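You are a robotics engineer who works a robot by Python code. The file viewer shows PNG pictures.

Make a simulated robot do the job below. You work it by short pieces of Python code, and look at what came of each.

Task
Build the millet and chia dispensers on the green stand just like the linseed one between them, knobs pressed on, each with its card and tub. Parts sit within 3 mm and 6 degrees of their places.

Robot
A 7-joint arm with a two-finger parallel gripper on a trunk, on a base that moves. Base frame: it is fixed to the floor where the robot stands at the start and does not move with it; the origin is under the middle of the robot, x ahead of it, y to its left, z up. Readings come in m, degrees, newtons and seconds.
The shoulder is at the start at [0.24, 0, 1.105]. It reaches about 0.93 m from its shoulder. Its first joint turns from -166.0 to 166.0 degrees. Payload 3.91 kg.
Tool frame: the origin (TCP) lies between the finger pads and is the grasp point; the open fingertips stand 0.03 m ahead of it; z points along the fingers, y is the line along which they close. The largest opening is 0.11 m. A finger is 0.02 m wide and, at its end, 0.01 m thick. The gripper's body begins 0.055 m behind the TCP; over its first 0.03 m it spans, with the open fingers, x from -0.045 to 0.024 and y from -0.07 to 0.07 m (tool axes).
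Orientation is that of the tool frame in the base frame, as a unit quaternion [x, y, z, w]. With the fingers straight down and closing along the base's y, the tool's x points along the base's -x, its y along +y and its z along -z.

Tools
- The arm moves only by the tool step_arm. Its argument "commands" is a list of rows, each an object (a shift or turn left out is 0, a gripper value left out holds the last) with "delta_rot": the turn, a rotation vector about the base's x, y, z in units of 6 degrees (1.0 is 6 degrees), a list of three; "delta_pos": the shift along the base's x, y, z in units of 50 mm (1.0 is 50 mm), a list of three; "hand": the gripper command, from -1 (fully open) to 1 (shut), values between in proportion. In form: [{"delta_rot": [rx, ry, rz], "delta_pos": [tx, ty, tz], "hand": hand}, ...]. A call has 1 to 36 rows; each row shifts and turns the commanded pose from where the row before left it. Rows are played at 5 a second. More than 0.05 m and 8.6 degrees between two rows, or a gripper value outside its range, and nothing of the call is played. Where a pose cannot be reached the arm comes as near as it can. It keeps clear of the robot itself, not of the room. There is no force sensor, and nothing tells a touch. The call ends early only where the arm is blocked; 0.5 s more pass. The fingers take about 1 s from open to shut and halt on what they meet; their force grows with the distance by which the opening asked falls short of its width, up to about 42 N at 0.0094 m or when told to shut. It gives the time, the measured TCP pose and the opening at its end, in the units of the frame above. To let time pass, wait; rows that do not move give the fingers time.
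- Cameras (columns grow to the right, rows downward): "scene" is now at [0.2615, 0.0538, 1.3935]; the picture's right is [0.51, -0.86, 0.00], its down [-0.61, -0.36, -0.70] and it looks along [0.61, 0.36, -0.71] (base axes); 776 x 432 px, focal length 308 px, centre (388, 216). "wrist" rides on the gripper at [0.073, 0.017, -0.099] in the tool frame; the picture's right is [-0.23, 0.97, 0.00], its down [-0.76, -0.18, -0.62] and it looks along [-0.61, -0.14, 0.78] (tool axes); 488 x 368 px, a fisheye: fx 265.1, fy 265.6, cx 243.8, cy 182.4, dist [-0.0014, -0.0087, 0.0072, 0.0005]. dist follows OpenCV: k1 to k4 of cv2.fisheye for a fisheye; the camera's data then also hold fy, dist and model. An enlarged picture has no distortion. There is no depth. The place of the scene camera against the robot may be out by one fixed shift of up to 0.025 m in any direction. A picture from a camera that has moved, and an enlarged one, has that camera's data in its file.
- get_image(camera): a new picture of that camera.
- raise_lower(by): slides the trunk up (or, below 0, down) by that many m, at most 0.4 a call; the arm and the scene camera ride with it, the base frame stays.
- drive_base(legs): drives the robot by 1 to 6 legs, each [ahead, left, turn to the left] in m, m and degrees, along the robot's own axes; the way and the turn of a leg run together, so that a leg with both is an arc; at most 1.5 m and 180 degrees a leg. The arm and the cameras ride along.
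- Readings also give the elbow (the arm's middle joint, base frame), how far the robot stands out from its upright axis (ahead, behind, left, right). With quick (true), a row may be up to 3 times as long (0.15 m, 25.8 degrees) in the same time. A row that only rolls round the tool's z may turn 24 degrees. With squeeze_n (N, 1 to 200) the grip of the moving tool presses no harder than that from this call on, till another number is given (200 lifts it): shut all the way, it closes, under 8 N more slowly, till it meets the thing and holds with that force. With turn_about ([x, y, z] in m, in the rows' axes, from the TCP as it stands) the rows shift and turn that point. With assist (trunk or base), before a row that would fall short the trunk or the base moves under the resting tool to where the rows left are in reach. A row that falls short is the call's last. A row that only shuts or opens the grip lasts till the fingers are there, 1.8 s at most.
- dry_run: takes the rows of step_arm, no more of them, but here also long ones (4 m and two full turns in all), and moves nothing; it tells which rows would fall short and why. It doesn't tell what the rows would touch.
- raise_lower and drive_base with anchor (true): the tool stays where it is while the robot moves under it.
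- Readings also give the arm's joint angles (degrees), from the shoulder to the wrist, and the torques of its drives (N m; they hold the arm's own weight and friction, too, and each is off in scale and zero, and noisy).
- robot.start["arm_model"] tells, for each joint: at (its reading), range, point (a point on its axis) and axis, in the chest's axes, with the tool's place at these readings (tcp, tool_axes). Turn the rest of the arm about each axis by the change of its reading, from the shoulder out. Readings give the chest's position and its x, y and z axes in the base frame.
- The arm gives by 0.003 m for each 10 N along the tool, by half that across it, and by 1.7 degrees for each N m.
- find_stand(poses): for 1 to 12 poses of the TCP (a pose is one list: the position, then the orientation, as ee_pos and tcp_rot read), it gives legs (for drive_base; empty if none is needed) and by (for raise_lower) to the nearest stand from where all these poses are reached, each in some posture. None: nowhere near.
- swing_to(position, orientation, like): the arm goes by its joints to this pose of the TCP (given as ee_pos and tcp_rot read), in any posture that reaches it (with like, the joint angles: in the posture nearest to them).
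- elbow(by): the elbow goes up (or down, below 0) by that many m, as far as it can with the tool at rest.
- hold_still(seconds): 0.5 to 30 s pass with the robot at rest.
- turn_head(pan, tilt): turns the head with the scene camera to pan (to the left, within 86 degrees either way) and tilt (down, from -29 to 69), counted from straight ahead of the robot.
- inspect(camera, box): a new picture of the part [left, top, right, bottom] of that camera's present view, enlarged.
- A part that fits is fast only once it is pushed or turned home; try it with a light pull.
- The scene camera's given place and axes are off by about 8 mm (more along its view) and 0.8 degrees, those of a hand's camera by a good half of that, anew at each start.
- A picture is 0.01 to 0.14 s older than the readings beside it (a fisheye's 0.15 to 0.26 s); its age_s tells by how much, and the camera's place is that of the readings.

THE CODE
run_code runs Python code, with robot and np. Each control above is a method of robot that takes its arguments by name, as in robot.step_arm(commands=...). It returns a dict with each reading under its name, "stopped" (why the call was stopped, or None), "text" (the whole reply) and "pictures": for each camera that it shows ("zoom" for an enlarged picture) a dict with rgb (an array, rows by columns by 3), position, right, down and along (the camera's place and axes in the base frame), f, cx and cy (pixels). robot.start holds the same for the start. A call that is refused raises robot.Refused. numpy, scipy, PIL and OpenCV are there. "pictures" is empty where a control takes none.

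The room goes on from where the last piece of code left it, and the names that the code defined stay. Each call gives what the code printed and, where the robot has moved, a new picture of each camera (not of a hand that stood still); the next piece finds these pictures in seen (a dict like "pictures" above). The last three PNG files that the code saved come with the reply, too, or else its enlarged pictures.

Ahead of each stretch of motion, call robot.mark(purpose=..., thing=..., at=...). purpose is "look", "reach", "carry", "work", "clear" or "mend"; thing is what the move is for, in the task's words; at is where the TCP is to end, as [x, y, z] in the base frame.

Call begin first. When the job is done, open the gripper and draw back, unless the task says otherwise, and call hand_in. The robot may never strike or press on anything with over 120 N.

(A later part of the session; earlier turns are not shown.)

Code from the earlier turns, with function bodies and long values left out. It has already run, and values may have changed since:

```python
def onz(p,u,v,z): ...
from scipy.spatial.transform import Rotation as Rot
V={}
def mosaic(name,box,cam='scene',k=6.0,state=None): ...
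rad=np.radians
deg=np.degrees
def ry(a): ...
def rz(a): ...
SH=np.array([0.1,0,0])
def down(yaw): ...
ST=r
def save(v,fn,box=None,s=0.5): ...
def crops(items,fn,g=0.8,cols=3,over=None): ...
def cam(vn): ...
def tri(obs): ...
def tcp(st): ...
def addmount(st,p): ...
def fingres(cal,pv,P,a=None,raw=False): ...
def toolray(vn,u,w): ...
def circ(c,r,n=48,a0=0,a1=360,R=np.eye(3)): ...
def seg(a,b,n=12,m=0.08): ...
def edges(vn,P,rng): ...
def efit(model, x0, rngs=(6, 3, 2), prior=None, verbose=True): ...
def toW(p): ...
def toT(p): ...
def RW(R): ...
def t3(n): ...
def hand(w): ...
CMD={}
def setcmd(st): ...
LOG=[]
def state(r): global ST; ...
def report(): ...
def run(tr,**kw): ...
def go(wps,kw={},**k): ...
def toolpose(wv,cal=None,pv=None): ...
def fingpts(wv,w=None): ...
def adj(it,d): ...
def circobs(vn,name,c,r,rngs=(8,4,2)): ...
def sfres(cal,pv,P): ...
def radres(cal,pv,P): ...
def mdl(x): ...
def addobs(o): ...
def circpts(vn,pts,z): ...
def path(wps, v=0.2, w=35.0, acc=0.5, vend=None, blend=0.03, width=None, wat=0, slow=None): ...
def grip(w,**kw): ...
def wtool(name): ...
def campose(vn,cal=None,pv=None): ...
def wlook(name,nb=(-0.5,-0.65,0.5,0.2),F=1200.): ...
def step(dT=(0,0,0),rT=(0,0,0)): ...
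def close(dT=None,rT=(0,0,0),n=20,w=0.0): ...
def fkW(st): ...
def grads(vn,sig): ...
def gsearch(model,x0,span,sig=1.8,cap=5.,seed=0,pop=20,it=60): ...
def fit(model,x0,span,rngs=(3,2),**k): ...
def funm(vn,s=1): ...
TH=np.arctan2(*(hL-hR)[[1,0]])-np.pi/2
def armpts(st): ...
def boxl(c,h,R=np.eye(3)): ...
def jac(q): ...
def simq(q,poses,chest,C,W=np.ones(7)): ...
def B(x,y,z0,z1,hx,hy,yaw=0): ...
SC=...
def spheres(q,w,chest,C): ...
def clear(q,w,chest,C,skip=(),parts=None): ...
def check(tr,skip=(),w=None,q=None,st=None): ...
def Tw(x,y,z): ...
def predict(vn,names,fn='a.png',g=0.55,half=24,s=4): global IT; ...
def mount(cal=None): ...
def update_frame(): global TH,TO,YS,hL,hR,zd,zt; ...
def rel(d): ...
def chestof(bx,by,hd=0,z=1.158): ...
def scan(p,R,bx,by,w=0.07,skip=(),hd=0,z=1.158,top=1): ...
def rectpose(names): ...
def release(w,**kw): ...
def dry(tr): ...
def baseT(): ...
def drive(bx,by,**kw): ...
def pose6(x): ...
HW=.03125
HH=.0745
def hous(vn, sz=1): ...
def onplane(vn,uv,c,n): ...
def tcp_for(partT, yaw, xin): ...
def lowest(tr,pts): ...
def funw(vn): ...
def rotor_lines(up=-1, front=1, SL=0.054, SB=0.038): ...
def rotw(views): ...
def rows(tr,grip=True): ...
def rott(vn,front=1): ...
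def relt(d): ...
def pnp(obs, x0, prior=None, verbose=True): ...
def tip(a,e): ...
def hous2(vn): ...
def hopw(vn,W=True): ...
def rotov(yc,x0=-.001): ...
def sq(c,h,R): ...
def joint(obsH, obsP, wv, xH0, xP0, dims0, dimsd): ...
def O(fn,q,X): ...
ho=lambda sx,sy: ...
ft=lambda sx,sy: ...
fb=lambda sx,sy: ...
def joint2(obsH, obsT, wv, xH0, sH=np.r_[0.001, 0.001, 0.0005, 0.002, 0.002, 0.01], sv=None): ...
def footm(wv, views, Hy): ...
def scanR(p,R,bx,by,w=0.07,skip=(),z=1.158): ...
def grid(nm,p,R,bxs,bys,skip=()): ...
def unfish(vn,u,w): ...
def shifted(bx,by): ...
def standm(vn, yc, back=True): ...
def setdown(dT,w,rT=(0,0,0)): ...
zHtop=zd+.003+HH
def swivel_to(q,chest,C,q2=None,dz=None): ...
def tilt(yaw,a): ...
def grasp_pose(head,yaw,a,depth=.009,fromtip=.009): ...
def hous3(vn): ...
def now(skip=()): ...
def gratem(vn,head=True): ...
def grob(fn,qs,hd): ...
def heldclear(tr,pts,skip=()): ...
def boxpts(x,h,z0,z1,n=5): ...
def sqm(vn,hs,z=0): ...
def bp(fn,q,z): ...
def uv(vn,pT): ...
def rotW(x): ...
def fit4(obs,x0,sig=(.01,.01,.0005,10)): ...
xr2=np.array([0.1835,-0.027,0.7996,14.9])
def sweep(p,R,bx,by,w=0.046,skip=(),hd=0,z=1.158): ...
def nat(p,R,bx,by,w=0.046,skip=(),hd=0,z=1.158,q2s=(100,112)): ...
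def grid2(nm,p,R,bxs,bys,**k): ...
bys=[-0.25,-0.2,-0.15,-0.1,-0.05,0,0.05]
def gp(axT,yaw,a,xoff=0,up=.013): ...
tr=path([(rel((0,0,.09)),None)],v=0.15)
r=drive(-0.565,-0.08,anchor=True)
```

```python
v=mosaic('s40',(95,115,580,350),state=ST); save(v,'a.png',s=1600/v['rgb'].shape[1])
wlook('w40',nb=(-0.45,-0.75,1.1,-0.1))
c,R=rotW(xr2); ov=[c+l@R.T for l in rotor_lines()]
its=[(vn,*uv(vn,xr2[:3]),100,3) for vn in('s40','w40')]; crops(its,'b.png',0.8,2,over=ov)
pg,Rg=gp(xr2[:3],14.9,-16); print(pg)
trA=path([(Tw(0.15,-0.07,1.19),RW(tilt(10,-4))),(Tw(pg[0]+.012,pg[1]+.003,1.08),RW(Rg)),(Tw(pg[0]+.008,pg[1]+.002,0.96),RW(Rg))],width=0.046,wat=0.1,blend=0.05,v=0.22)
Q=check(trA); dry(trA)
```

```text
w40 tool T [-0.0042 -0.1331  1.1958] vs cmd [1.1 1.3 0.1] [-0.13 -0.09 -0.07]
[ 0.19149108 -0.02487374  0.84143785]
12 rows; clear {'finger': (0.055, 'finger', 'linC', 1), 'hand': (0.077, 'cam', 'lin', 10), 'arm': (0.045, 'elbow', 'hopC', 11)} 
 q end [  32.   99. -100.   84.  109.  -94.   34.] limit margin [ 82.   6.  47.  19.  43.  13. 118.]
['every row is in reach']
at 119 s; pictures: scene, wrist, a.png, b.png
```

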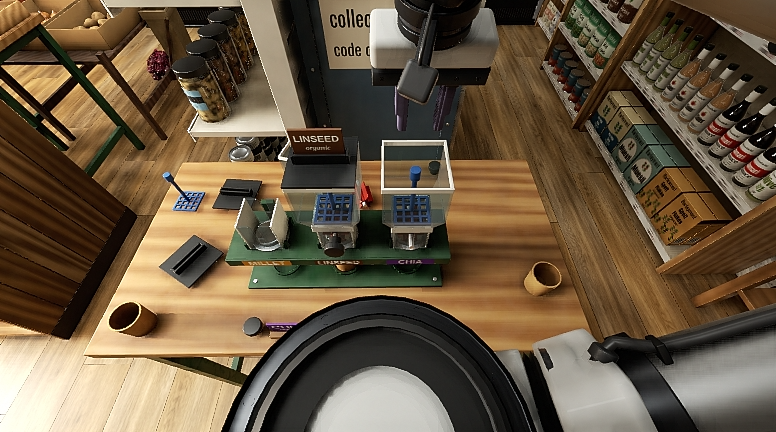

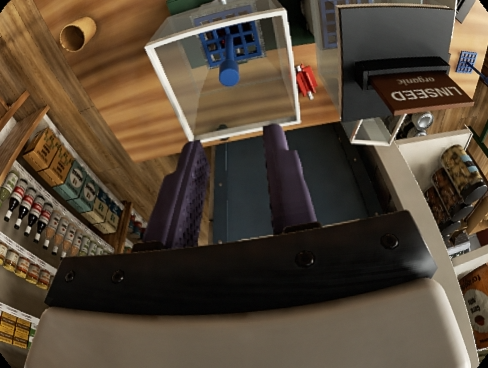

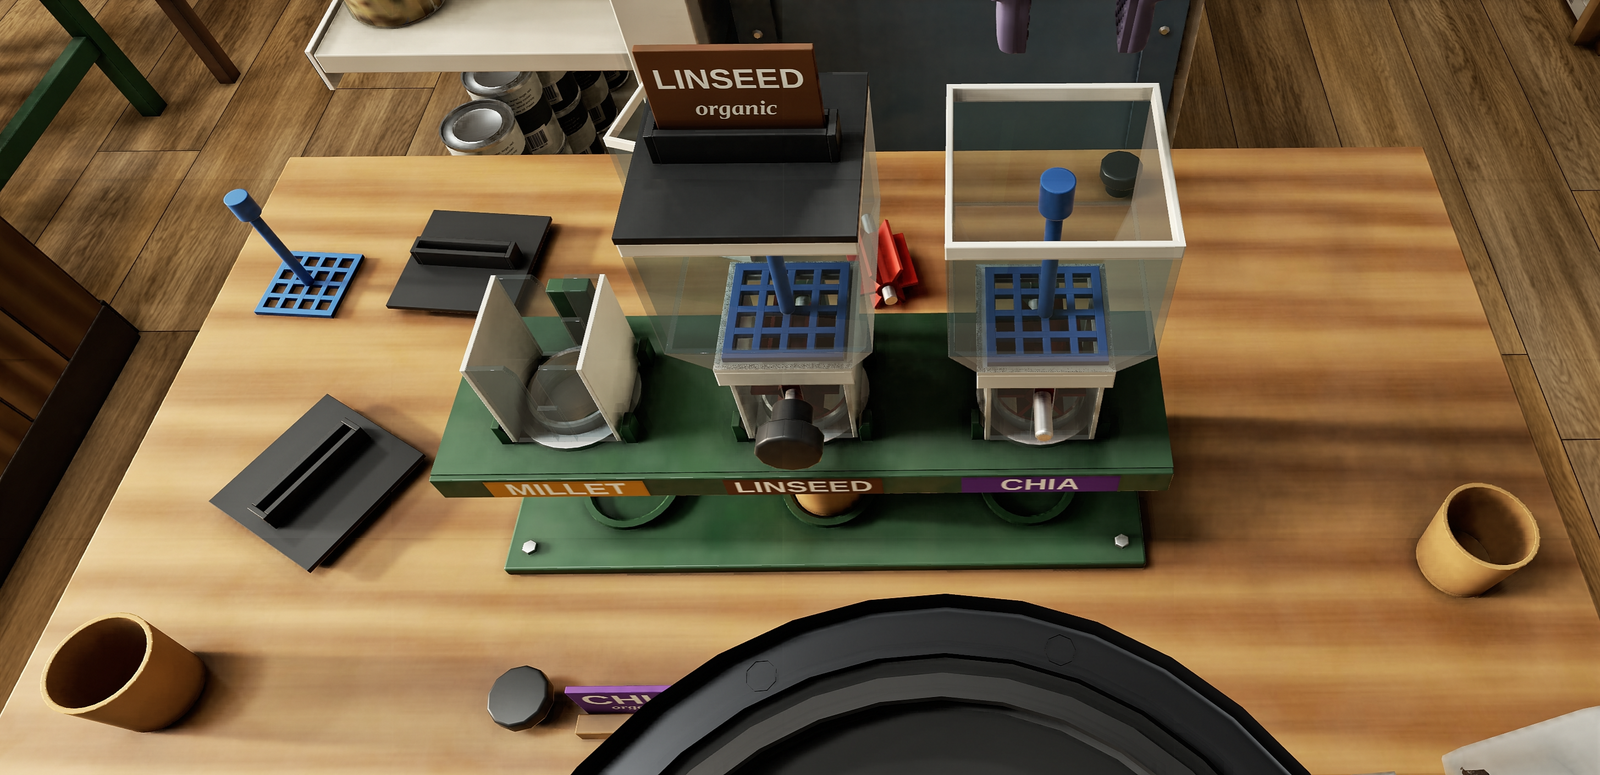

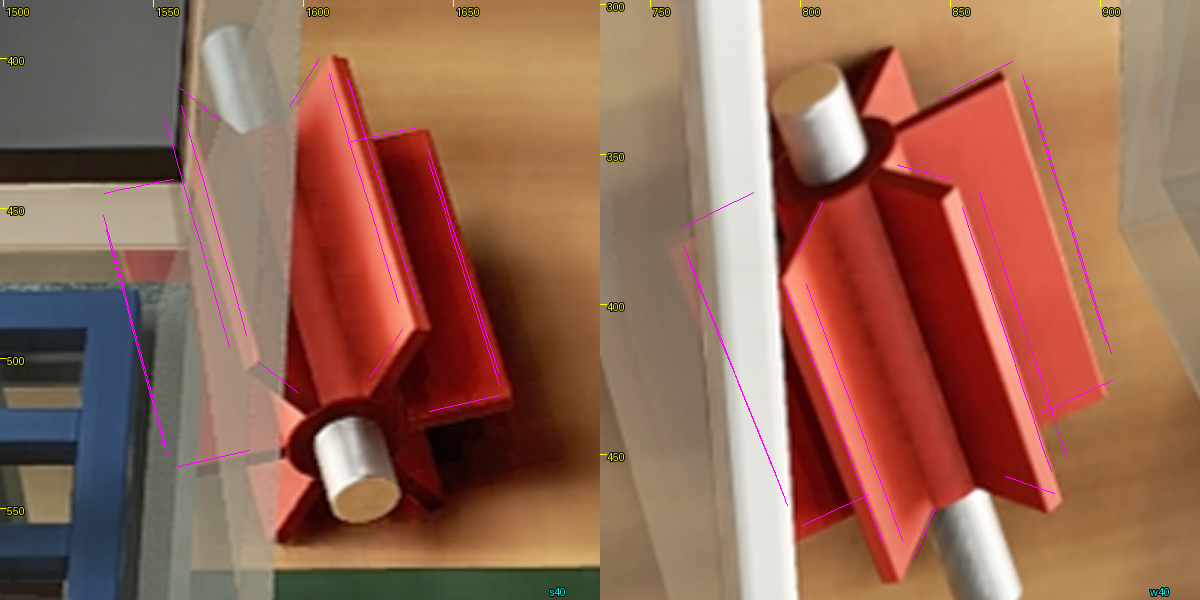

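```python
xr2[1]=-0.028
pg,Rg=gp(xr2[:3],14.9,-16)
robot.mark(purpose='reach',thing='rotor for the millet dispenser',at=[float(x) for x in Tw(*pg)])
trA=path([(Tw(0.15,-0.07,1.19),RW(tilt(10,-4))),(Tw(pg[0]+.008,pg[1]+.002,1.08),RW(Rg)),(Tw(pg[0]+.004,pg[1]+.001,0.965),RW(Rg))],width=0.046,wat=0.1,blend=0.05,v=0.22)
run(trA); print(now())
b=baseT(); sweep(toT(CMD['p']),Rg,b[0],b[1],hd=b[2],skip=('rot2',)); print('grasp'); sweep(pg,Rg,b[0],b[1],hd=b[2],skip=('rot2',))
```

```text
t 121.3 stop None T [ 0.1952 -0.0224  0.9654] err mm [-0.3  2.5  0.4] deg [-0.26 -0.12 -0.  ] w 0.0459 
 q [33.3, 97.4, -97.1, 85.0, 107.0, -96.9, 34.9] tau [-0.93, 17.65, 8.98, -1.04, 0.11, -0.14, 0.05] elbowT [-0.006 -0.26   1.197] chest z 1.1545
{'finger': (0.058, 'finger', 'hop1'), 'hand': (0.073, 'cam', 'lin'), 'arm': (0.038, 'elbow', 'hopC')}
   ([32, 81, -79, 84, 89, -113, 37], (-0.023, 'elbow', 'hopC'), [-0.01, -0.26, 1.11])
   ([33, 84, -83, 84, 93, -109, 37], (-0.011, 'elbow', 'hopC'), [-0.01, -0.26, 1.13])
   ([33, 88, -87, 84, 97, -106, 36], (0.001, 'elbow', 'hopC'), [-0.01, -0.26, 1.14])
   ([33, 91, -90, 84, 100, -103, 36], (0.015, 'elbow', 'hopC'), [-0.01, -0.26, 1.16])
   ([33, 94, -94, 84, 104, -99, 35], (0.028, 'elbow', 'hopC'), [-0.01, -0.26, 1.18])
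   ([33, 98, -98, 84, 107, -96, 34], (0.041, 'elbow', 'hopC'), [-0.01, -0.26, 1.2])
   ([32, 101, -102, 84, 111, -93, 33], (0.055, 'elbow', 'hopC'), [-0.01, -0.25, 1.22])
   ([31, 104, -106, 84, 115, -90, 32], (0.067, 'upper', 'hopC'), [-0.01, -0.25, 1.24])
   ([30, 107, -110, 84, 119, -87, 30], (0.078, 'upper', 'hopC'), [-0.01, -0.24, 1.25])
   ([29, 111, -114, 84, 122, -84, 29], (0.089, 'upper', 'hopC'), [-0.01, -0.23, 1.27])
   ([27, 114, -118, 84, 126, -81, 27], (0.099, 'upper', 'hopC'), [-0.02, -0.22, 1.29])
   ([25, 116, -123, 84, 130, -79, 25], (0.11, 'upper', 'hopC'), [-0.02, -0.21, 1.3])
   ([23, 119, -127, 84, 135, -76, 22], (0.115, 'elbow', 'linC'), [-0.02, -0.2, 1.32])
   ([21, 122, -132, 84, 139, -74, 20], (0.114, 'elbow', 'linC'), [-0.02, -0.18, 1.33])
   hand (0.073, 'cam', 'lin') (0.06, 'finger', 'hop1')
grasp
   ([31, 62, -75, 82, 68, -114, 30], (-0.051, 'elbow', 'hopC'), [-0.04, -0.23, 1.0])
   ([32, 65, -79, 82, 72, -111, 32], (-0.044, 'elbow', 'hopC'), [-0.03, -0.24, 1.01])
   ([33, 68, -83, 82, 76, -107, 33], (-0.039, 'elbow', 'hopC'), [-0.03, -0.25, 1.03])
   ([33, 71, -87, 82, 80, -104, 33], (-0.035, 'elbow', 'hopC'), [-0.02, -0.25, 1.05])
   ([33, 75, -90, 82, 84, -101, 34], (-0.031, 'elbow', 'hopC'), [-0.02, -0.26, 1.06])
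   ([33, 78, -94, 82, 88, -98, 34], (-0.029, 'elbow', 'hopC'), [-0.02, -0.26, 1.08])
   ([33, 81, -98, 82, 91, -94, 34], (-0.027, 'elbow', 'hopC'), [-0.01, -0.26, 1.1])
   ([32, 85, -102, 82, 95, -91, 34], (-0.027, 'elbow', 'hopC'), [-0.01, -0.26, 1.12])
   ([31, 88, -105, 82, 99, -88, 33], (-0.025, 'elbow', 'hopC'), [-0.0, -0.25, 1.13])
   ([30, 91, -109, 82, 103, -85, 33], (-0.019, 'elbow', 'hopC'), [-0.0, -0.25, 1.15])
   ([29, 94, -113, 82, 107, -81, 32], (-0.009, 'elbow', 'hopC'), [0.0, -0.24, 1.17])
   ([28, 97, -117, 82, 111, -78, 31], (0.002, 'elbow', 'hopC'), [0.0, -0.24, 1.19])
   ([26, 100, -121, 82, 115, -75, 30], (0.014, 'elbow', 'hopC'), [0.01, -0.23, 1.2])
   ([24, 103, -125, 82, 119, -72, 28], (0.026, 'elbow', 'hopC'), [0.01, -0.22, 1.22])
   ([22, 105, -129, 82, 123, -70, 26], (0.038, 'elbow', 'hopC'), [0.01, -0.21, 1.23])
   ([20, 108, -134, 82, 128, -67, 24], (0.046, 'elbow', 'hopC'), [0.01, -0.19, 1.24])
   ([18, 110, -138, 82, 132, -64, 22], (0.048, 'flange', 'hop1'), [0.01, -0.18, 1.26])
   ([15, 112, -143, 82, 137, -62, 19], (0.048, 'flange', 'hop1'), [0.01, -0.16, 1.27])
   hand (0.008, 'body', 'hop1') (0.029, 'finger', 'table')
at 121 s; pictures: scene, wrist
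```

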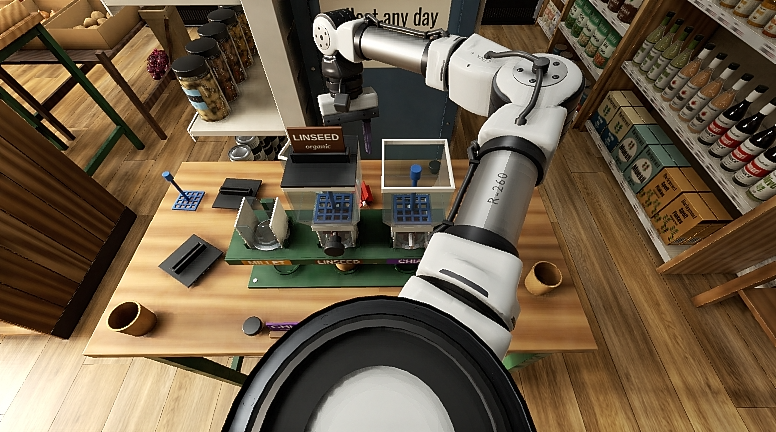

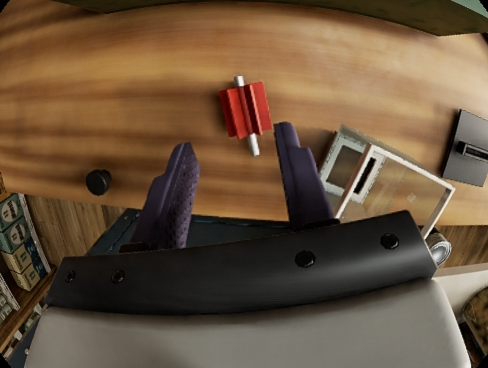

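```python
r=robot.elbow(by=0.12); state(r); report(); print(now())
wlook('w41',nb=(-0.85,-0.55,1.25,0.35))
save(V['w41'],'a.png',s=1600/V['w41']['rgb'].shape[1])
c,R=rotW(xr2); ov=[c+l@R.T for l in rotor_lines()]
ov+=[sq(Tw(0.241,0.10,0.909),.049,RW(down(-16)))]
crops([('w41',*uv('w41',xr2[:3]),260,1.5),('w41',*uv('w41',(0.241,0.10,0.88)),390,1)],'b.png',0.8,2,over=ov)
```

```text
t 122.8 stop None T [ 0.1954 -0.0226  0.9655] err mm [-0.1  2.3  0.5] deg [-0.12 -0.24  0.1 ] w 0.0459 
 q [22.9, 120.5, -128.9, 85.0, 136.1, -75.0, 21.8] tau [-0.94, 17.57, 6.73, -4.5, -0.03, -0.33, 0.04] elbowT [-0.018 -0.19   1.322] chest z 1.1579
{'finger': (0.059, 'finger', 'hop1'), 'hand': (0.073, 'cam', 'lin'), 'arm': (0.115, 'elbow', 'linC')}
w41 tool T [ 0.194  -0.0235  0.965 ] vs cmd [-1.5  1.4 -0. ] [ 0.03 -0.08  0.01]
at 123 s; pictures: scene, wrist, a.png, b.png
```

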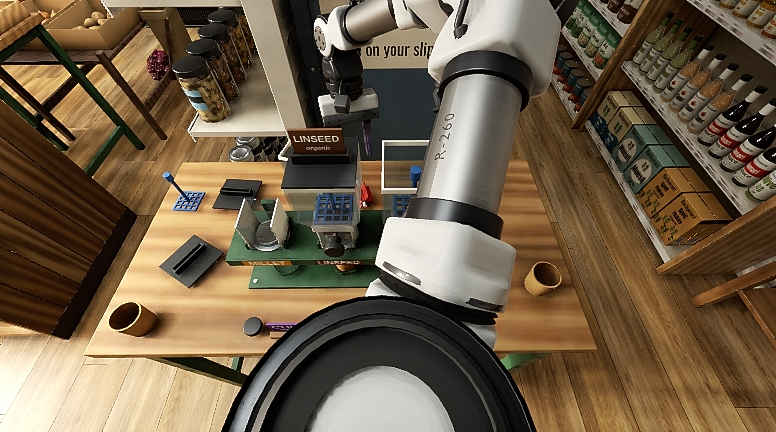

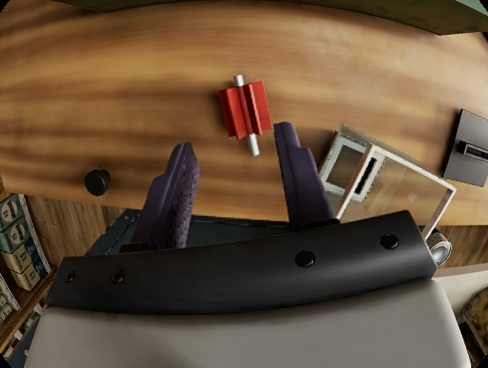

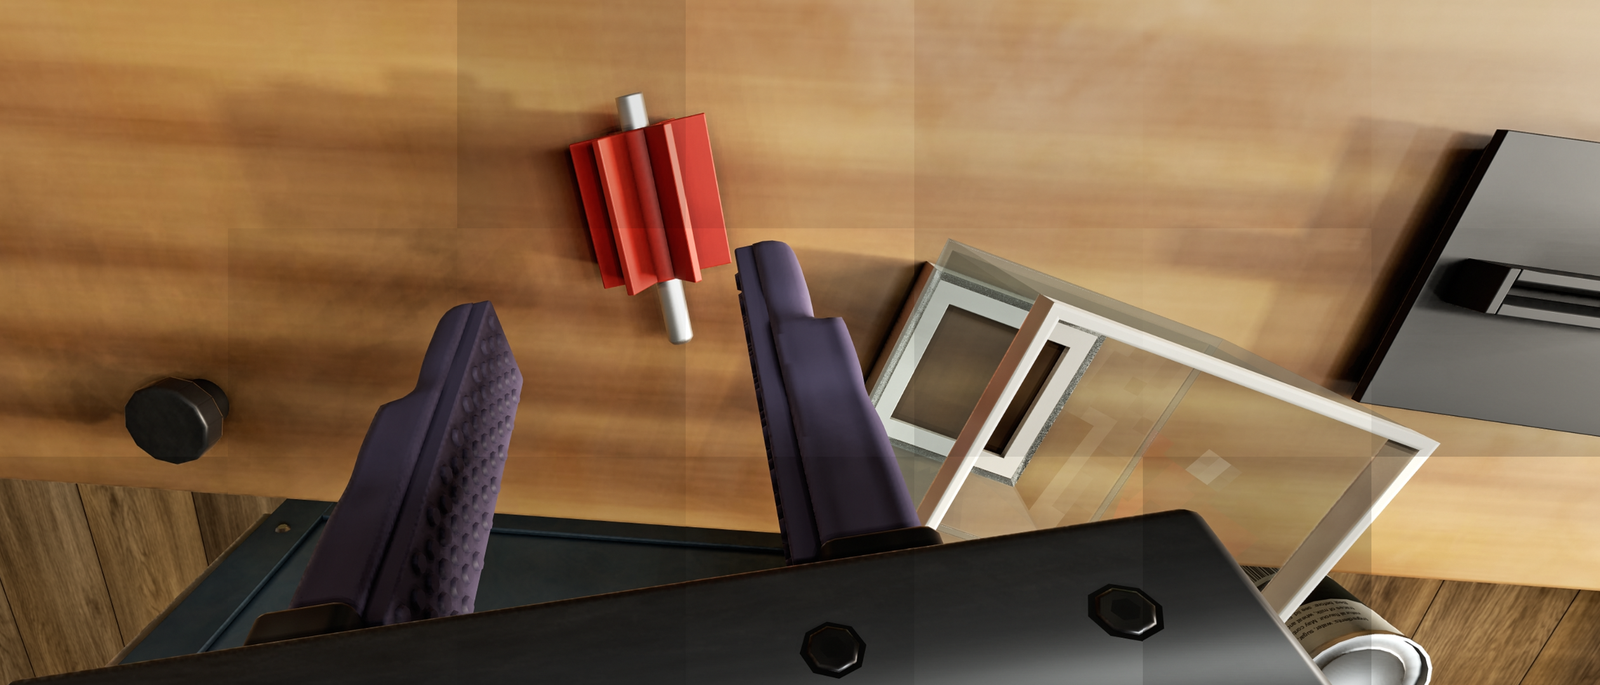

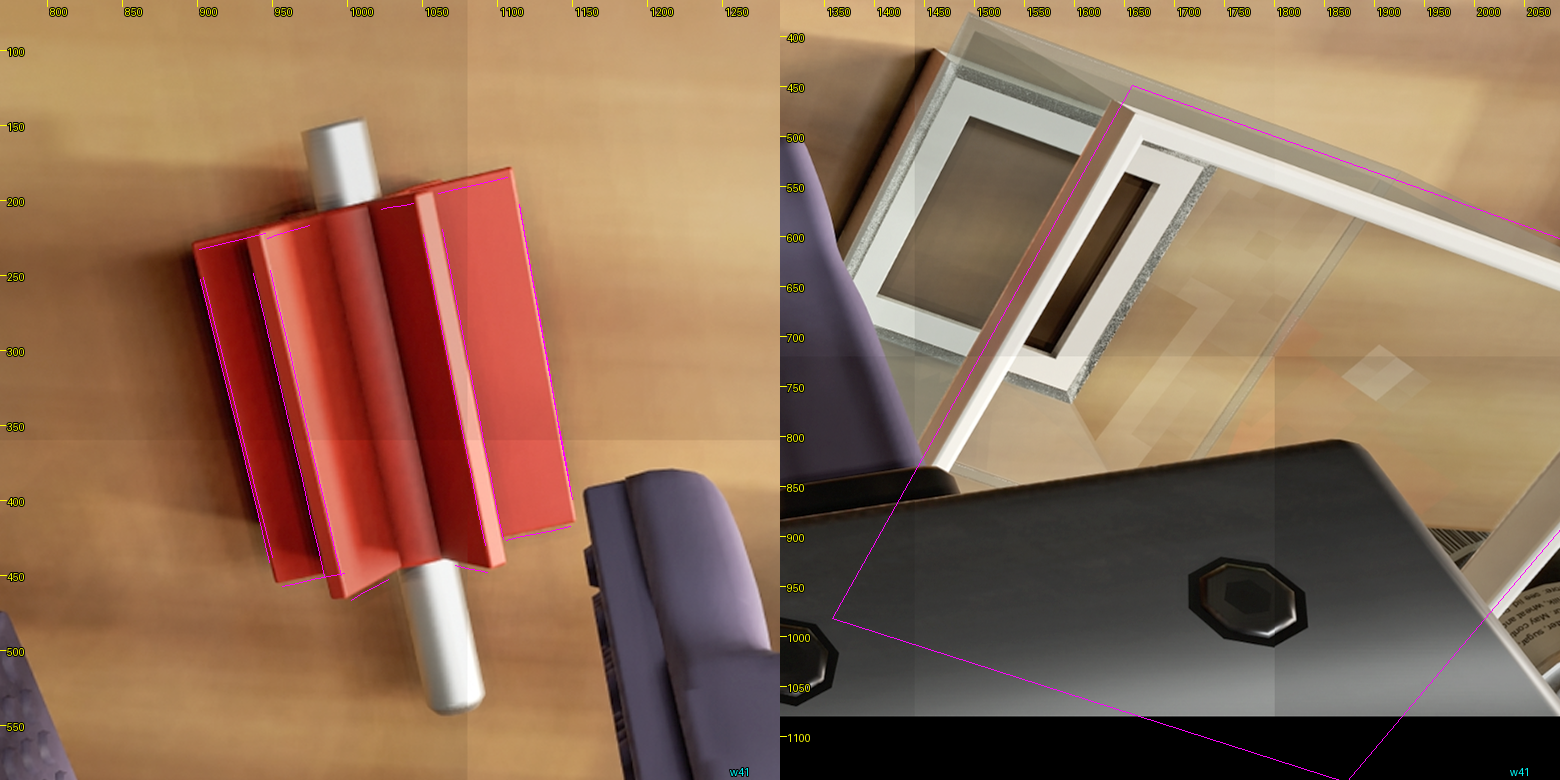

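```python
k=V['w41']['rgb'].shape[1]/1600
for nm,q in[('FR',(1057,302)),('FL',(1440,443))]: print(nm,toT(onz(cam('w41'),q[0]*k,q[1]*k,0.9086)).round(4))
k=V['s39']['rgb'].shape[1]/1600
for nm,q in[('FR',(665,237)),('FL',(531,212)),('BL',(550,136)),('BR',(680,156))]: print(nm,toT(onz(cam('s39'),q[0]*k,q[1]*k,0.9086)).round(4))
xh1=fit(sqm(['w41'],(.049,.046)),[0.243,0.101,0.9086,-16],[.004,.004,.0005,3])
xh1s=fit(sqm(['s39'],(.049,.046)),[0.243,0.101,0.9086,-16],[.004,.004,.0005,3])
def mrot(vn):
    def m(x):
        c,R=rotW(x); return [(vn,c+l@R.T) for l in rotor_lines()]
    return m
xr=fit(mrot('w41'),xr2,[.002,.002,.0003,2])
print(toT(onz(cam('w41'),173*V['w41']['rgb'].shape[1]/1600,424*V['w41']['rgb'].shape[1]/1600,0.8046)))
```

```text
FR [0.1842 0.0685 0.9086]
FL [0.2119 0.1619 0.9086]
FR [0.1865 0.0695 0.9086]
FL [0.2151 0.1598 0.9086]
BL [0.3039 0.1338 0.9086]
BR [0.2777 0.0401 0.9086]
score 0.6 {'w41': (9.0, 0.39)} [  0.2445   0.1011   0.9088 -16.4578]
score 1.0 {'s39': (0.25, 0.62)} [  0.2451   0.1016   0.9089 -16.5066]
score 0.96 {'w41': (0.5, 0.58)} [ 0.1822 -0.0283  0.8024 15.0777]
[ 0.28000205 -0.22266393  0.8046    ]
at 123 s; pictures: none, as the robot has not moved
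```

```python
SC['hop1']=B(0.2448,0.1013,0.779,0.909,0.049,0.049,-16.5)
xr2=np.array([0.1827,-0.0283,0.7996,15.0])
pg,Rg=gp(xr2[:3],15.0,-16,xoff=-0.002,up=.0135)
err=np.array([-.0005,.0015,0])   # the arm's standing error here
pgc=pg-err
tr=path([(Tw(pgc[0],pgc[1],pg[2]+.035),RW(Rg))],v=0.13); Q=check(tr,skip=('rot2',))
run(tr); print(now(('rot2',)))
tr=path([(Tw(*pgc),None)],v=0.05); Q=check(tr,skip=('rot2',))
wlook('w42',nb=(-0.4,-0.6,0.9,0.25))
c,R=rotW(xr2); ov=[c+l@R.T for l in rotor_lines()]
ov+=[(np.array([c+[0,0,0]+R@[x,0,-.0135] for x in(-.03,.03)]),(0,255,0))]
save(V['w42'],'a.png',s=1); xr=fit(mrot('w42'),xr2,[.002,.002,.0003,2])
p,Rt=toolpose('w42'); c,R=rotW(xr); print('rotor in tool',((c-p)@Rt).round(4),'T diff',((c-p)@rz(TH)).round(4),'want',(xr2[:3]-pg).round(4))
```

```text
5 rows; clear {'finger': (0.05, 'finger', 'hop1', 4), 'hand': (0.03, 'body', 'hop1', 4), 'arm': (0.07, 'elbow', 'hopC', 4)} 
 q end [  21.  113. -134.   85.  131.  -68.   23.] limit margin [141.   4.  13.  62.  28.  41. 149.]
t 124.2 stop None T [ 0.1875 -0.0284  0.8772] err mm [-1.8 -0.2  0.3] deg [-0.24 -0.12  0.01] w 0.0459 
 q [27.6, 105.2, -121.1, 85.6, 118.7, -75.3, 29.4] tau [-1.27, 17.91, 7.31, -2.75, 0.12, -0.15, 0.0] elbowT [ 0.    -0.231  1.235] chest z 1.1593
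{'finger': (0.051, 'finger', 'hop1'), 'hand': (0.03, 'body', 'hop1'), 'arm': (0.046, 'elbow', 'hopC')}
4 rows; clear {'finger': (0.03, 'finger', 'table', 3), 'hand': (0.014, 'body', 'hop1', 3), 'arm': (0.023, 'elbow', 'hopC', 3)} 
 q end [  26.  102. -123.   83.  117.  -73.   29.] limit margin [137.  20.  24.  62.  46.  40. 143.]
w42 tool T [ 0.1877 -0.0281  0.8771] vs cmd [-1.6  0.1  0.1] [-0.09 -0.03 -0.03]
score 0.87 {'w42': (9.0, 0.38)} [ 0.1843 -0.0279  0.8007 15.592 ]
rotor in tool [-0.0179  0.0012  0.0743] T diff [-0.0034  0.0002 -0.0764] want [-0.0061 -0.0016 -0.0423]
at 124 s; pictures: scene, wrist, a.png
```

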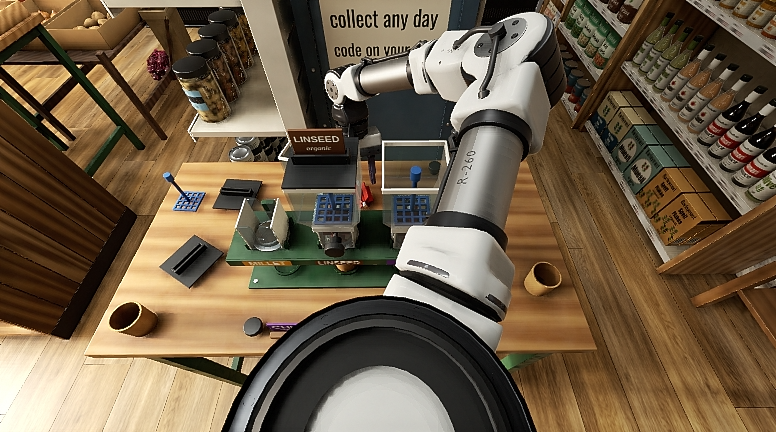

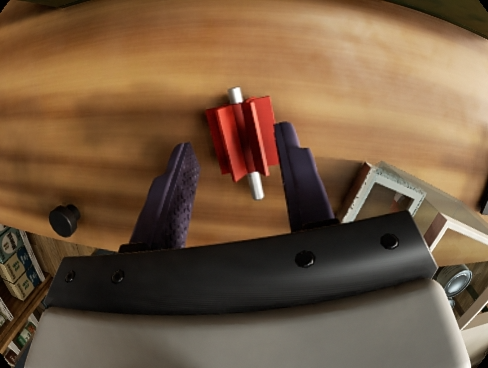

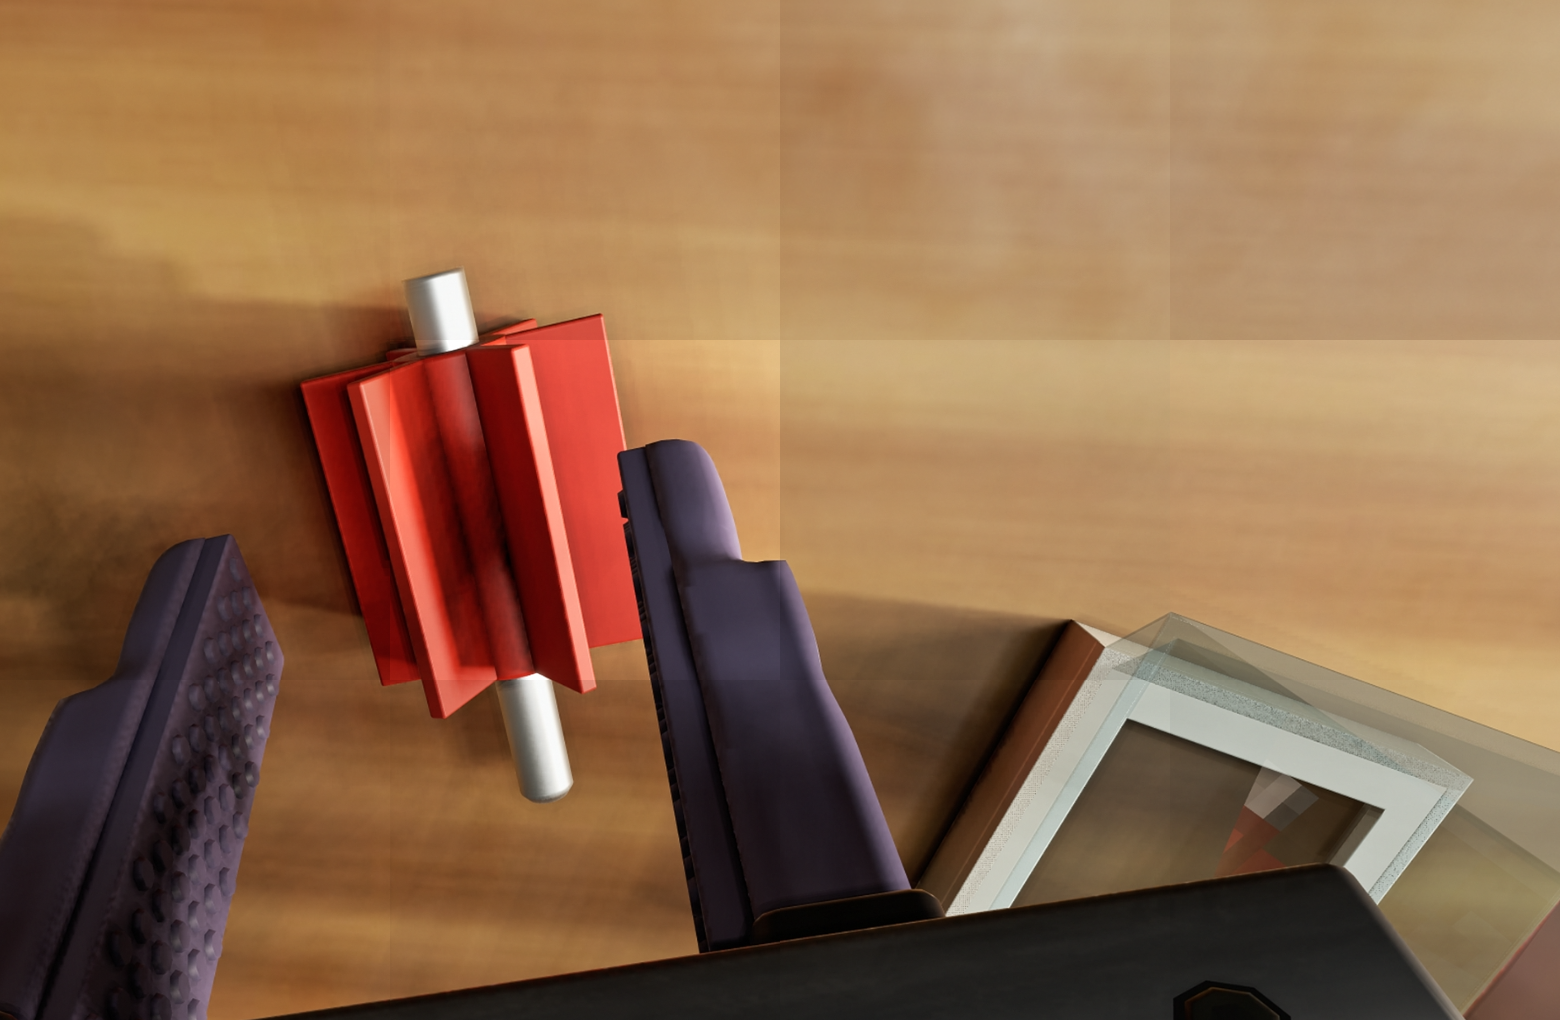

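```python
r=robot.elbow(by=0.035); state(r); report(); print(now(('rot2',)))
tr=path([(rel((0.001,0.001,-0.035)),None)],v=0.06); Q=check(tr,skip=('rot2',))
if deg(Q[-1][1])>105:
    run(tr); print(now(('rot2',)))
    close(n=18); print(now(('rot2',)))
    wlook('w43',nb=(-0.4,-0.5,0.4,0.3)); save(V['w43'],'a.png',s=1)
```

```text
t 125.2 stop None T [ 0.1875 -0.0285  0.8774] err mm [-1.7 -0.3  0.5] deg [-0.12 -0.24 -0.  ] w 0.0459 
 q [22.4, 111.8, -131.7, 85.6, 129.1, -68.4, 24.6] tau [-0.67, 18.37, 6.77, -3.48, 0.01, -0.24, 0.01] elbowT [-0.001 -0.199  1.274] chest z 1.1592
{'finger': (0.051, 'finger', 'hop1'), 'hand': (0.03, 'body', 'hop1'), 'arm': (0.067, 'elbow', 'hopC')}
4 rows; clear {'finger': (0.03, 'finger', 'table', 3), 'hand': (0.013, 'body', 'hop1', 3), 'arm': (0.047, 'elbow', 'hopC', 3)} 
 q end [  21.  108. -134.   83.  127.  -66.   25.] limit margin [142.  13.  13.  62.  35.  47. 147.]
t 126.4 stop None T [ 0.1892 -0.0273  0.841 ] err mm [-1.1 -0.1 -0.9] deg [-0.26 -0.12 -0.1 ] w 0.0459 
 q [23.8, 105.0, -128.1, 83.3, 121.9, -69.9, 27.2] tau [-0.73, 19.47, 7.17, -3.12, 0.01, -0.13, 0.02] elbowT [ 0.006 -0.21   1.226] chest z 1.156
{'finger': (0.028, 'finger', 'table'), 'hand': (0.013, 'body', 'hop1'), 'arm': (0.035, 'elbow', 'hopC')}
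t 128.1 stop None T [ 0.1895 -0.0275  0.8415] err mm [-0.7 -0.4 -0.4] deg [-0.03 -0.23 -0.13] w 0.0255 
 q [23.9, 105.1, -128.1, 83.5, 121.8, -69.8, 27.3] tau [-1.45, 18.51, 7.1, -3.61, 0.12, -0.3, -0.07] elbowT [ 0.011 -0.211  1.232] chest z 1.1562
{'finger': (0.029, 'finger', 'table'), 'hand': (0.013, 'body', 'hop1'), 'arm': (0.036, 'elbow', 'hopC')}
w43 tool T [ 0.1898 -0.0275  0.842 ] vs cmd [-0.4 -0.3  0.1] [-0.16 -0.09 -0.09]
at 128 s; pictures: scene, wrist, a.png
```

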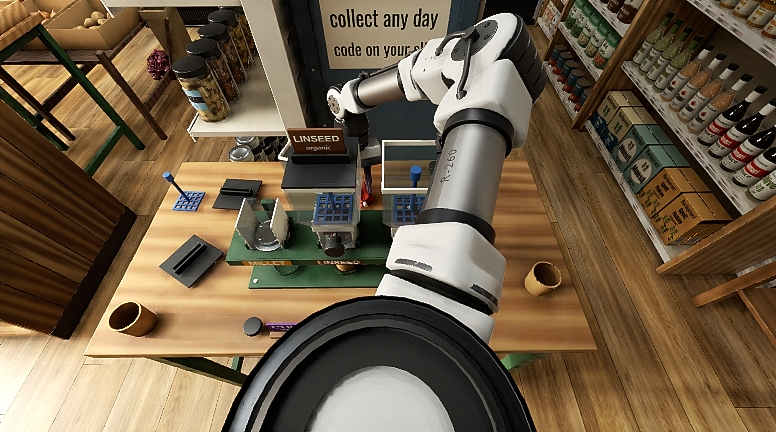

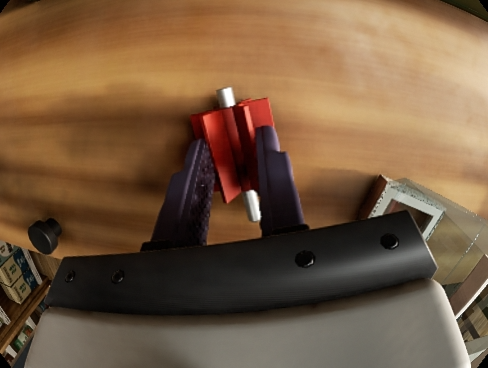

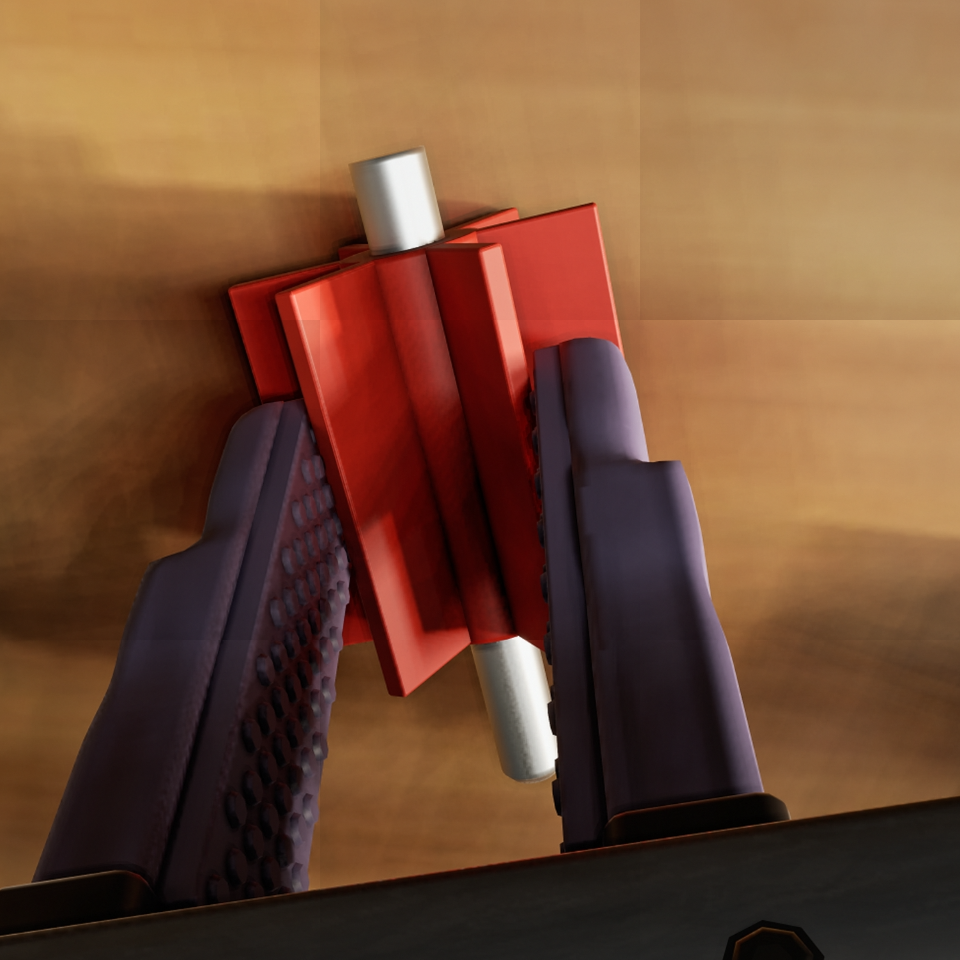

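```python
p,Rt=toolpose('w43'); c,R=rotW(xr2); x0=np.r_[(c-p)@Rt,Rot.from_matrix(Rt.T@R).as_rotvec()]; print(x0.round(4))
obs=[('w43t',np.array(q,float),X) for q,X in[((229,290),tip(-90,1)),((283,293),tip(-30,1)),((491,247),tip(30,1)),((596,204),tip(90,1)),((396,695),tip(-30,-1)),((388,156),[.037,0,0])]]
xin=pnp(obs,x0,prior=[.002,.001,.0007,.03,.015,.015])
xin=efit(rott('w43t'),xin,rngs=(3,2),prior=np.array([.001,.001,.0005,.02,.01,.01]))
print(deg(xin[3:]))
c,R=pose6(xin); ov=[c+l@R.T for l in rotor_lines()]+[c+circ([0,0,0],.0045,R=ry(rad(90)))@R.T+R[:,0]*d for d in(.037,-.0525)]
crops([('w43t',450,470,380,1.3)],'a.png',over=ov)
pP,RP=tcp_for((0.0,0.135,0.945),180,xin); print(toT(pP).round(4),deg(Rot.from_matrix(RP@RW(tilt(180,-16)).T).as_rotvec()).round(1))
pT=toT(pP)
tr=path([(rel((0,0,.17)),None),(Tw(0.18,0.03,1.12),RW(tilt(60,-12))),(Tw(0.13,0.135,1.14),RW(tilt(130,-12))),(Tw(pT[0]+.01,pT[1],1.12),RP),(Tw(pT[0],pT[1],1.065),RP)],v=0.22,w=60,blend=0.05)
for i in range(len(tr)):
    R0_=CMD['R'] if i==0 else tr[i-1][1]; print(round(deg(Rot.from_matrix(tr[i][1]@R0_.T).magnitude()),1),end=' ')
Q=check(tr,skip=('rot2',))
```

```text
[-0.0048  0.0012  0.0427 -0.0029 -0.2785 -0.0019]
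pnp [-6.8  0.1 41.2] [  0.09 -16.36  -0.29] res [ 1.3 -0.8  0.1  0.8  0.4 -0.6 -0.3  1.2  0.1 -0.4 -1.5 -0.5] sd [0.1 0.1 0.3 4.6 4.3 2.4]
{'w43t': (9.0, 0.42)} [-0.0064  0.0002  0.0408 -0.0038 -0.2869 -0.0095]
[ -0.21588289 -16.44096717  -0.54459683]
[-0.0054  0.1351  0.9859] [ 0.4 -0.4 -0.5]
0.0 0.0 0.0 0.3 4.1 8.8 11.9 11.9 11.9 11.9 11.9 11.9 11.9 11.9 11.9 11.9 11.9 11.2 7.4 1.8 0.0 21 rows; clear {'finger': (0.042, 'finger', 'table', 0), 'hand': (0.015, 'body', 'hop1', 0), 'arm': (0.043, 'elbow', 'hopC', 0)} 
 q end [ 30. 121. -84. 132. 101. -77. -77.] limit margin [132.  -3.  20.  15.  33.  24.  92.]
at 128 s; pictures: a.png
```

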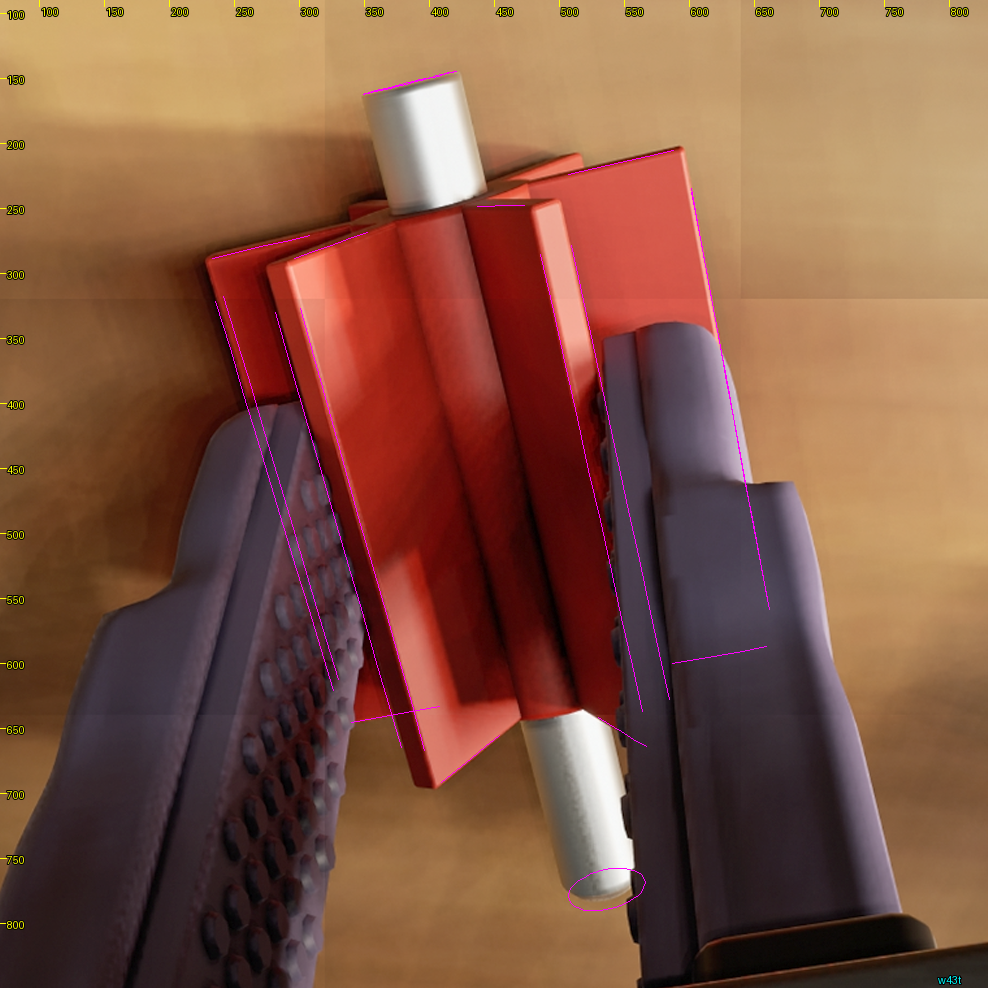

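```python
xin[:3]=[-0.007,0.0001,0.0418]
pP,RP=tcp_for((0.0005,0.135,0.945),180,xin); pT=toT(pP); print(pT)
SC.pop('rot2')
tr=path([(rel((0,0,.09)),None),(Tw(0.19,-0.01,1.05),RW(tilt(35,-14))),(Tw(0.18,0.04,1.13),RW(tilt(75,-12))),(Tw(0.13,0.135,1.15),RW(tilt(130,-12))),(Tw(pT[0]+.01,pT[1]+.003,1.13),RW(tilt(174,-16))),(Tw(pT[0],pT[1],1.065),RP)],v=0.2,w=41,blend=0.05)
print(max(deg(Rot.from_matrix(tr[i][1]@tr[i-1][1].T).magnitude()) for i in range(1,len(tr))))
Q=check(tr); heldclear(tr,boxpts(xin,(.053,.024),-.024,.024))
# worst case: low elbow (q2=98) along the way
b=baseT()
print([ (nat(toT(p),rz(-TH)@R,b[0],b[1],hd=b[2],w=.026,q2s=(98,)) or [(np.nan,)])[0][0] for p,R,_ in tr[3::2]])
if dry(tr):
    robot.mark(purpose='carry',thing='rotor for the millet dispenser',at=[float(x) for x in pP])
    run(tr); print(now(('houM',)))
```

```text
[-0.00461672  0.13493188  0.98707213]
8.093272240169002
26 rows; clear {'finger': (0.042, 'finger', 'table', 0), 'hand': (0.015, 'body', 'hop1', 0), 'arm': (0.043, 'elbow', 'hopC', 0)} 
 q end [ 31. 121. -84. 132. 101. -77. -77.] limit margin [133.  -3.  20.  15.  36.  23.  94.]
held 5table 36table 41hop1 35hop1 40hop1 65hop1 79lin 81lin 83lin 87lin 90lin 92lin 92lin 88lin 86lin 86lin 87lin 85lin 77lin 67lin 59lin 56lin 57lin 57houM 29houM 18houM
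[0.048, 0.044, 0.053, 0.062, 0.084, 0.084, 0.067, 0.068, 0.053, 0.057, 0.046, 0.039]
['every row is in reach']
t 133.8 stop None T [-0.0054  0.1369  1.064 ] err mm [-0.8  1.9 -1. ] deg [0.1  0.2  0.02] w 0.0255 
 q [27.6, 106.5, -78.8, 131.8, 93.8, -91.0, -74.7] tau [-1.6, 11.2, 7.85, -3.03, -0.46, -0.03, 0.03] elbowT [-0.004 -0.219  1.267] chest z 1.1563
{'finger': (0.059, 'finger', 'lin'), 'hand': (0.023, 'body', 'lin'), 'arm': (0.062, 'elbow', 'linC')}
at 134 s; pictures: scene, wrist
```

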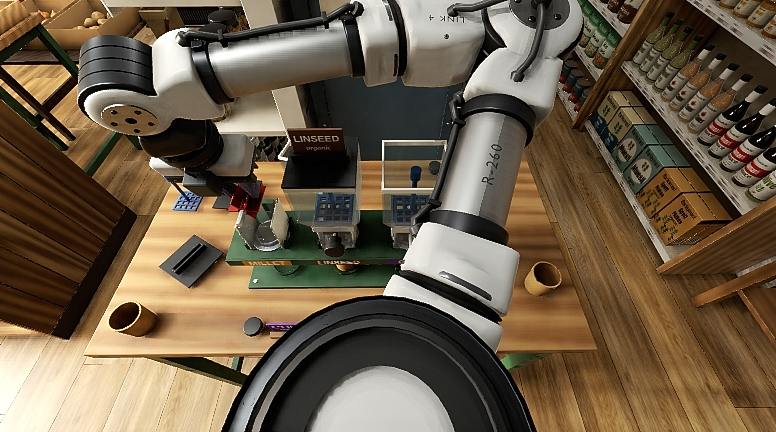

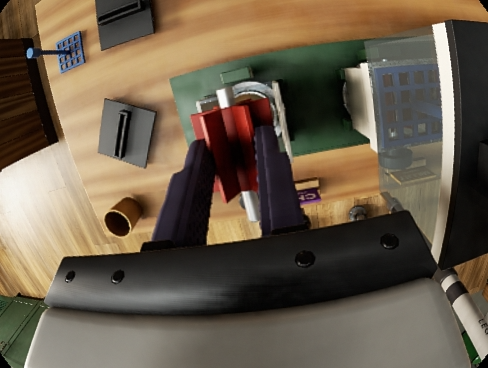

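```python
wlook('w44',nb=(-1.2,-1.0,1.0,0.35)); mosaic('s44',(195,150,345,275),state=ST)
save(V['w44'],'c.png',s=1500/V['w44']['rgb'].shape[1])
def housl(x):
    c=toW(x[:3]); R=RW(down(x[3])); L=[sq(c,HW,R),sq(c,HW-.003,R)]
    for e in(1,-1):
        L.append(c+np.array([[e*HW,-.0053,0],[e*HW,-.0053,.04],[e*HW,.0053,.04],[e*HW,.0053,0]])@R.T)
        for s in(1,-1): L.append(c+np.array([[e*HW,s*HW,0],[e*HW,s*HW,HH]])@R.T)
    return L
def rotl(p,Rt,xin):
    c,R=pose6(xin); L=[c+l@R.T for l in rotor_lines()]+[c+circ([0,0,0],.0045,R=ry(rad(90)))@R.T+R[:,0]*d for d in(.037,-.0525)]
    return [(p+l@Rt.T,(0,255,0)) for l in L]
xHM=np.array([-.001,.135,zHtop,0]); p,Rt=toolpose('w44')
crops([('w44',*uv('w44',(0,.135,.99)),390,1),('s44',*uv('s44',(0,.135,.97)),260,1.5)],'a.png',0.7,2,over=housl(xHM)+rotl(p,Rt,xin))
crops([('w44',*uv('w44',(0,.135,.99)),390,1),('s44',*uv('s44',(0,.135,.97)),260,1.5)],'b.png',0.7,2)
```

```text
w44 tool T [-0.0057  0.1379  1.0626] vs cmd [-1.1  2.9 -2.4] [ 0.04  0.1  -0.15]
at 134 s; pictures: c.png, a.png, b.png
```

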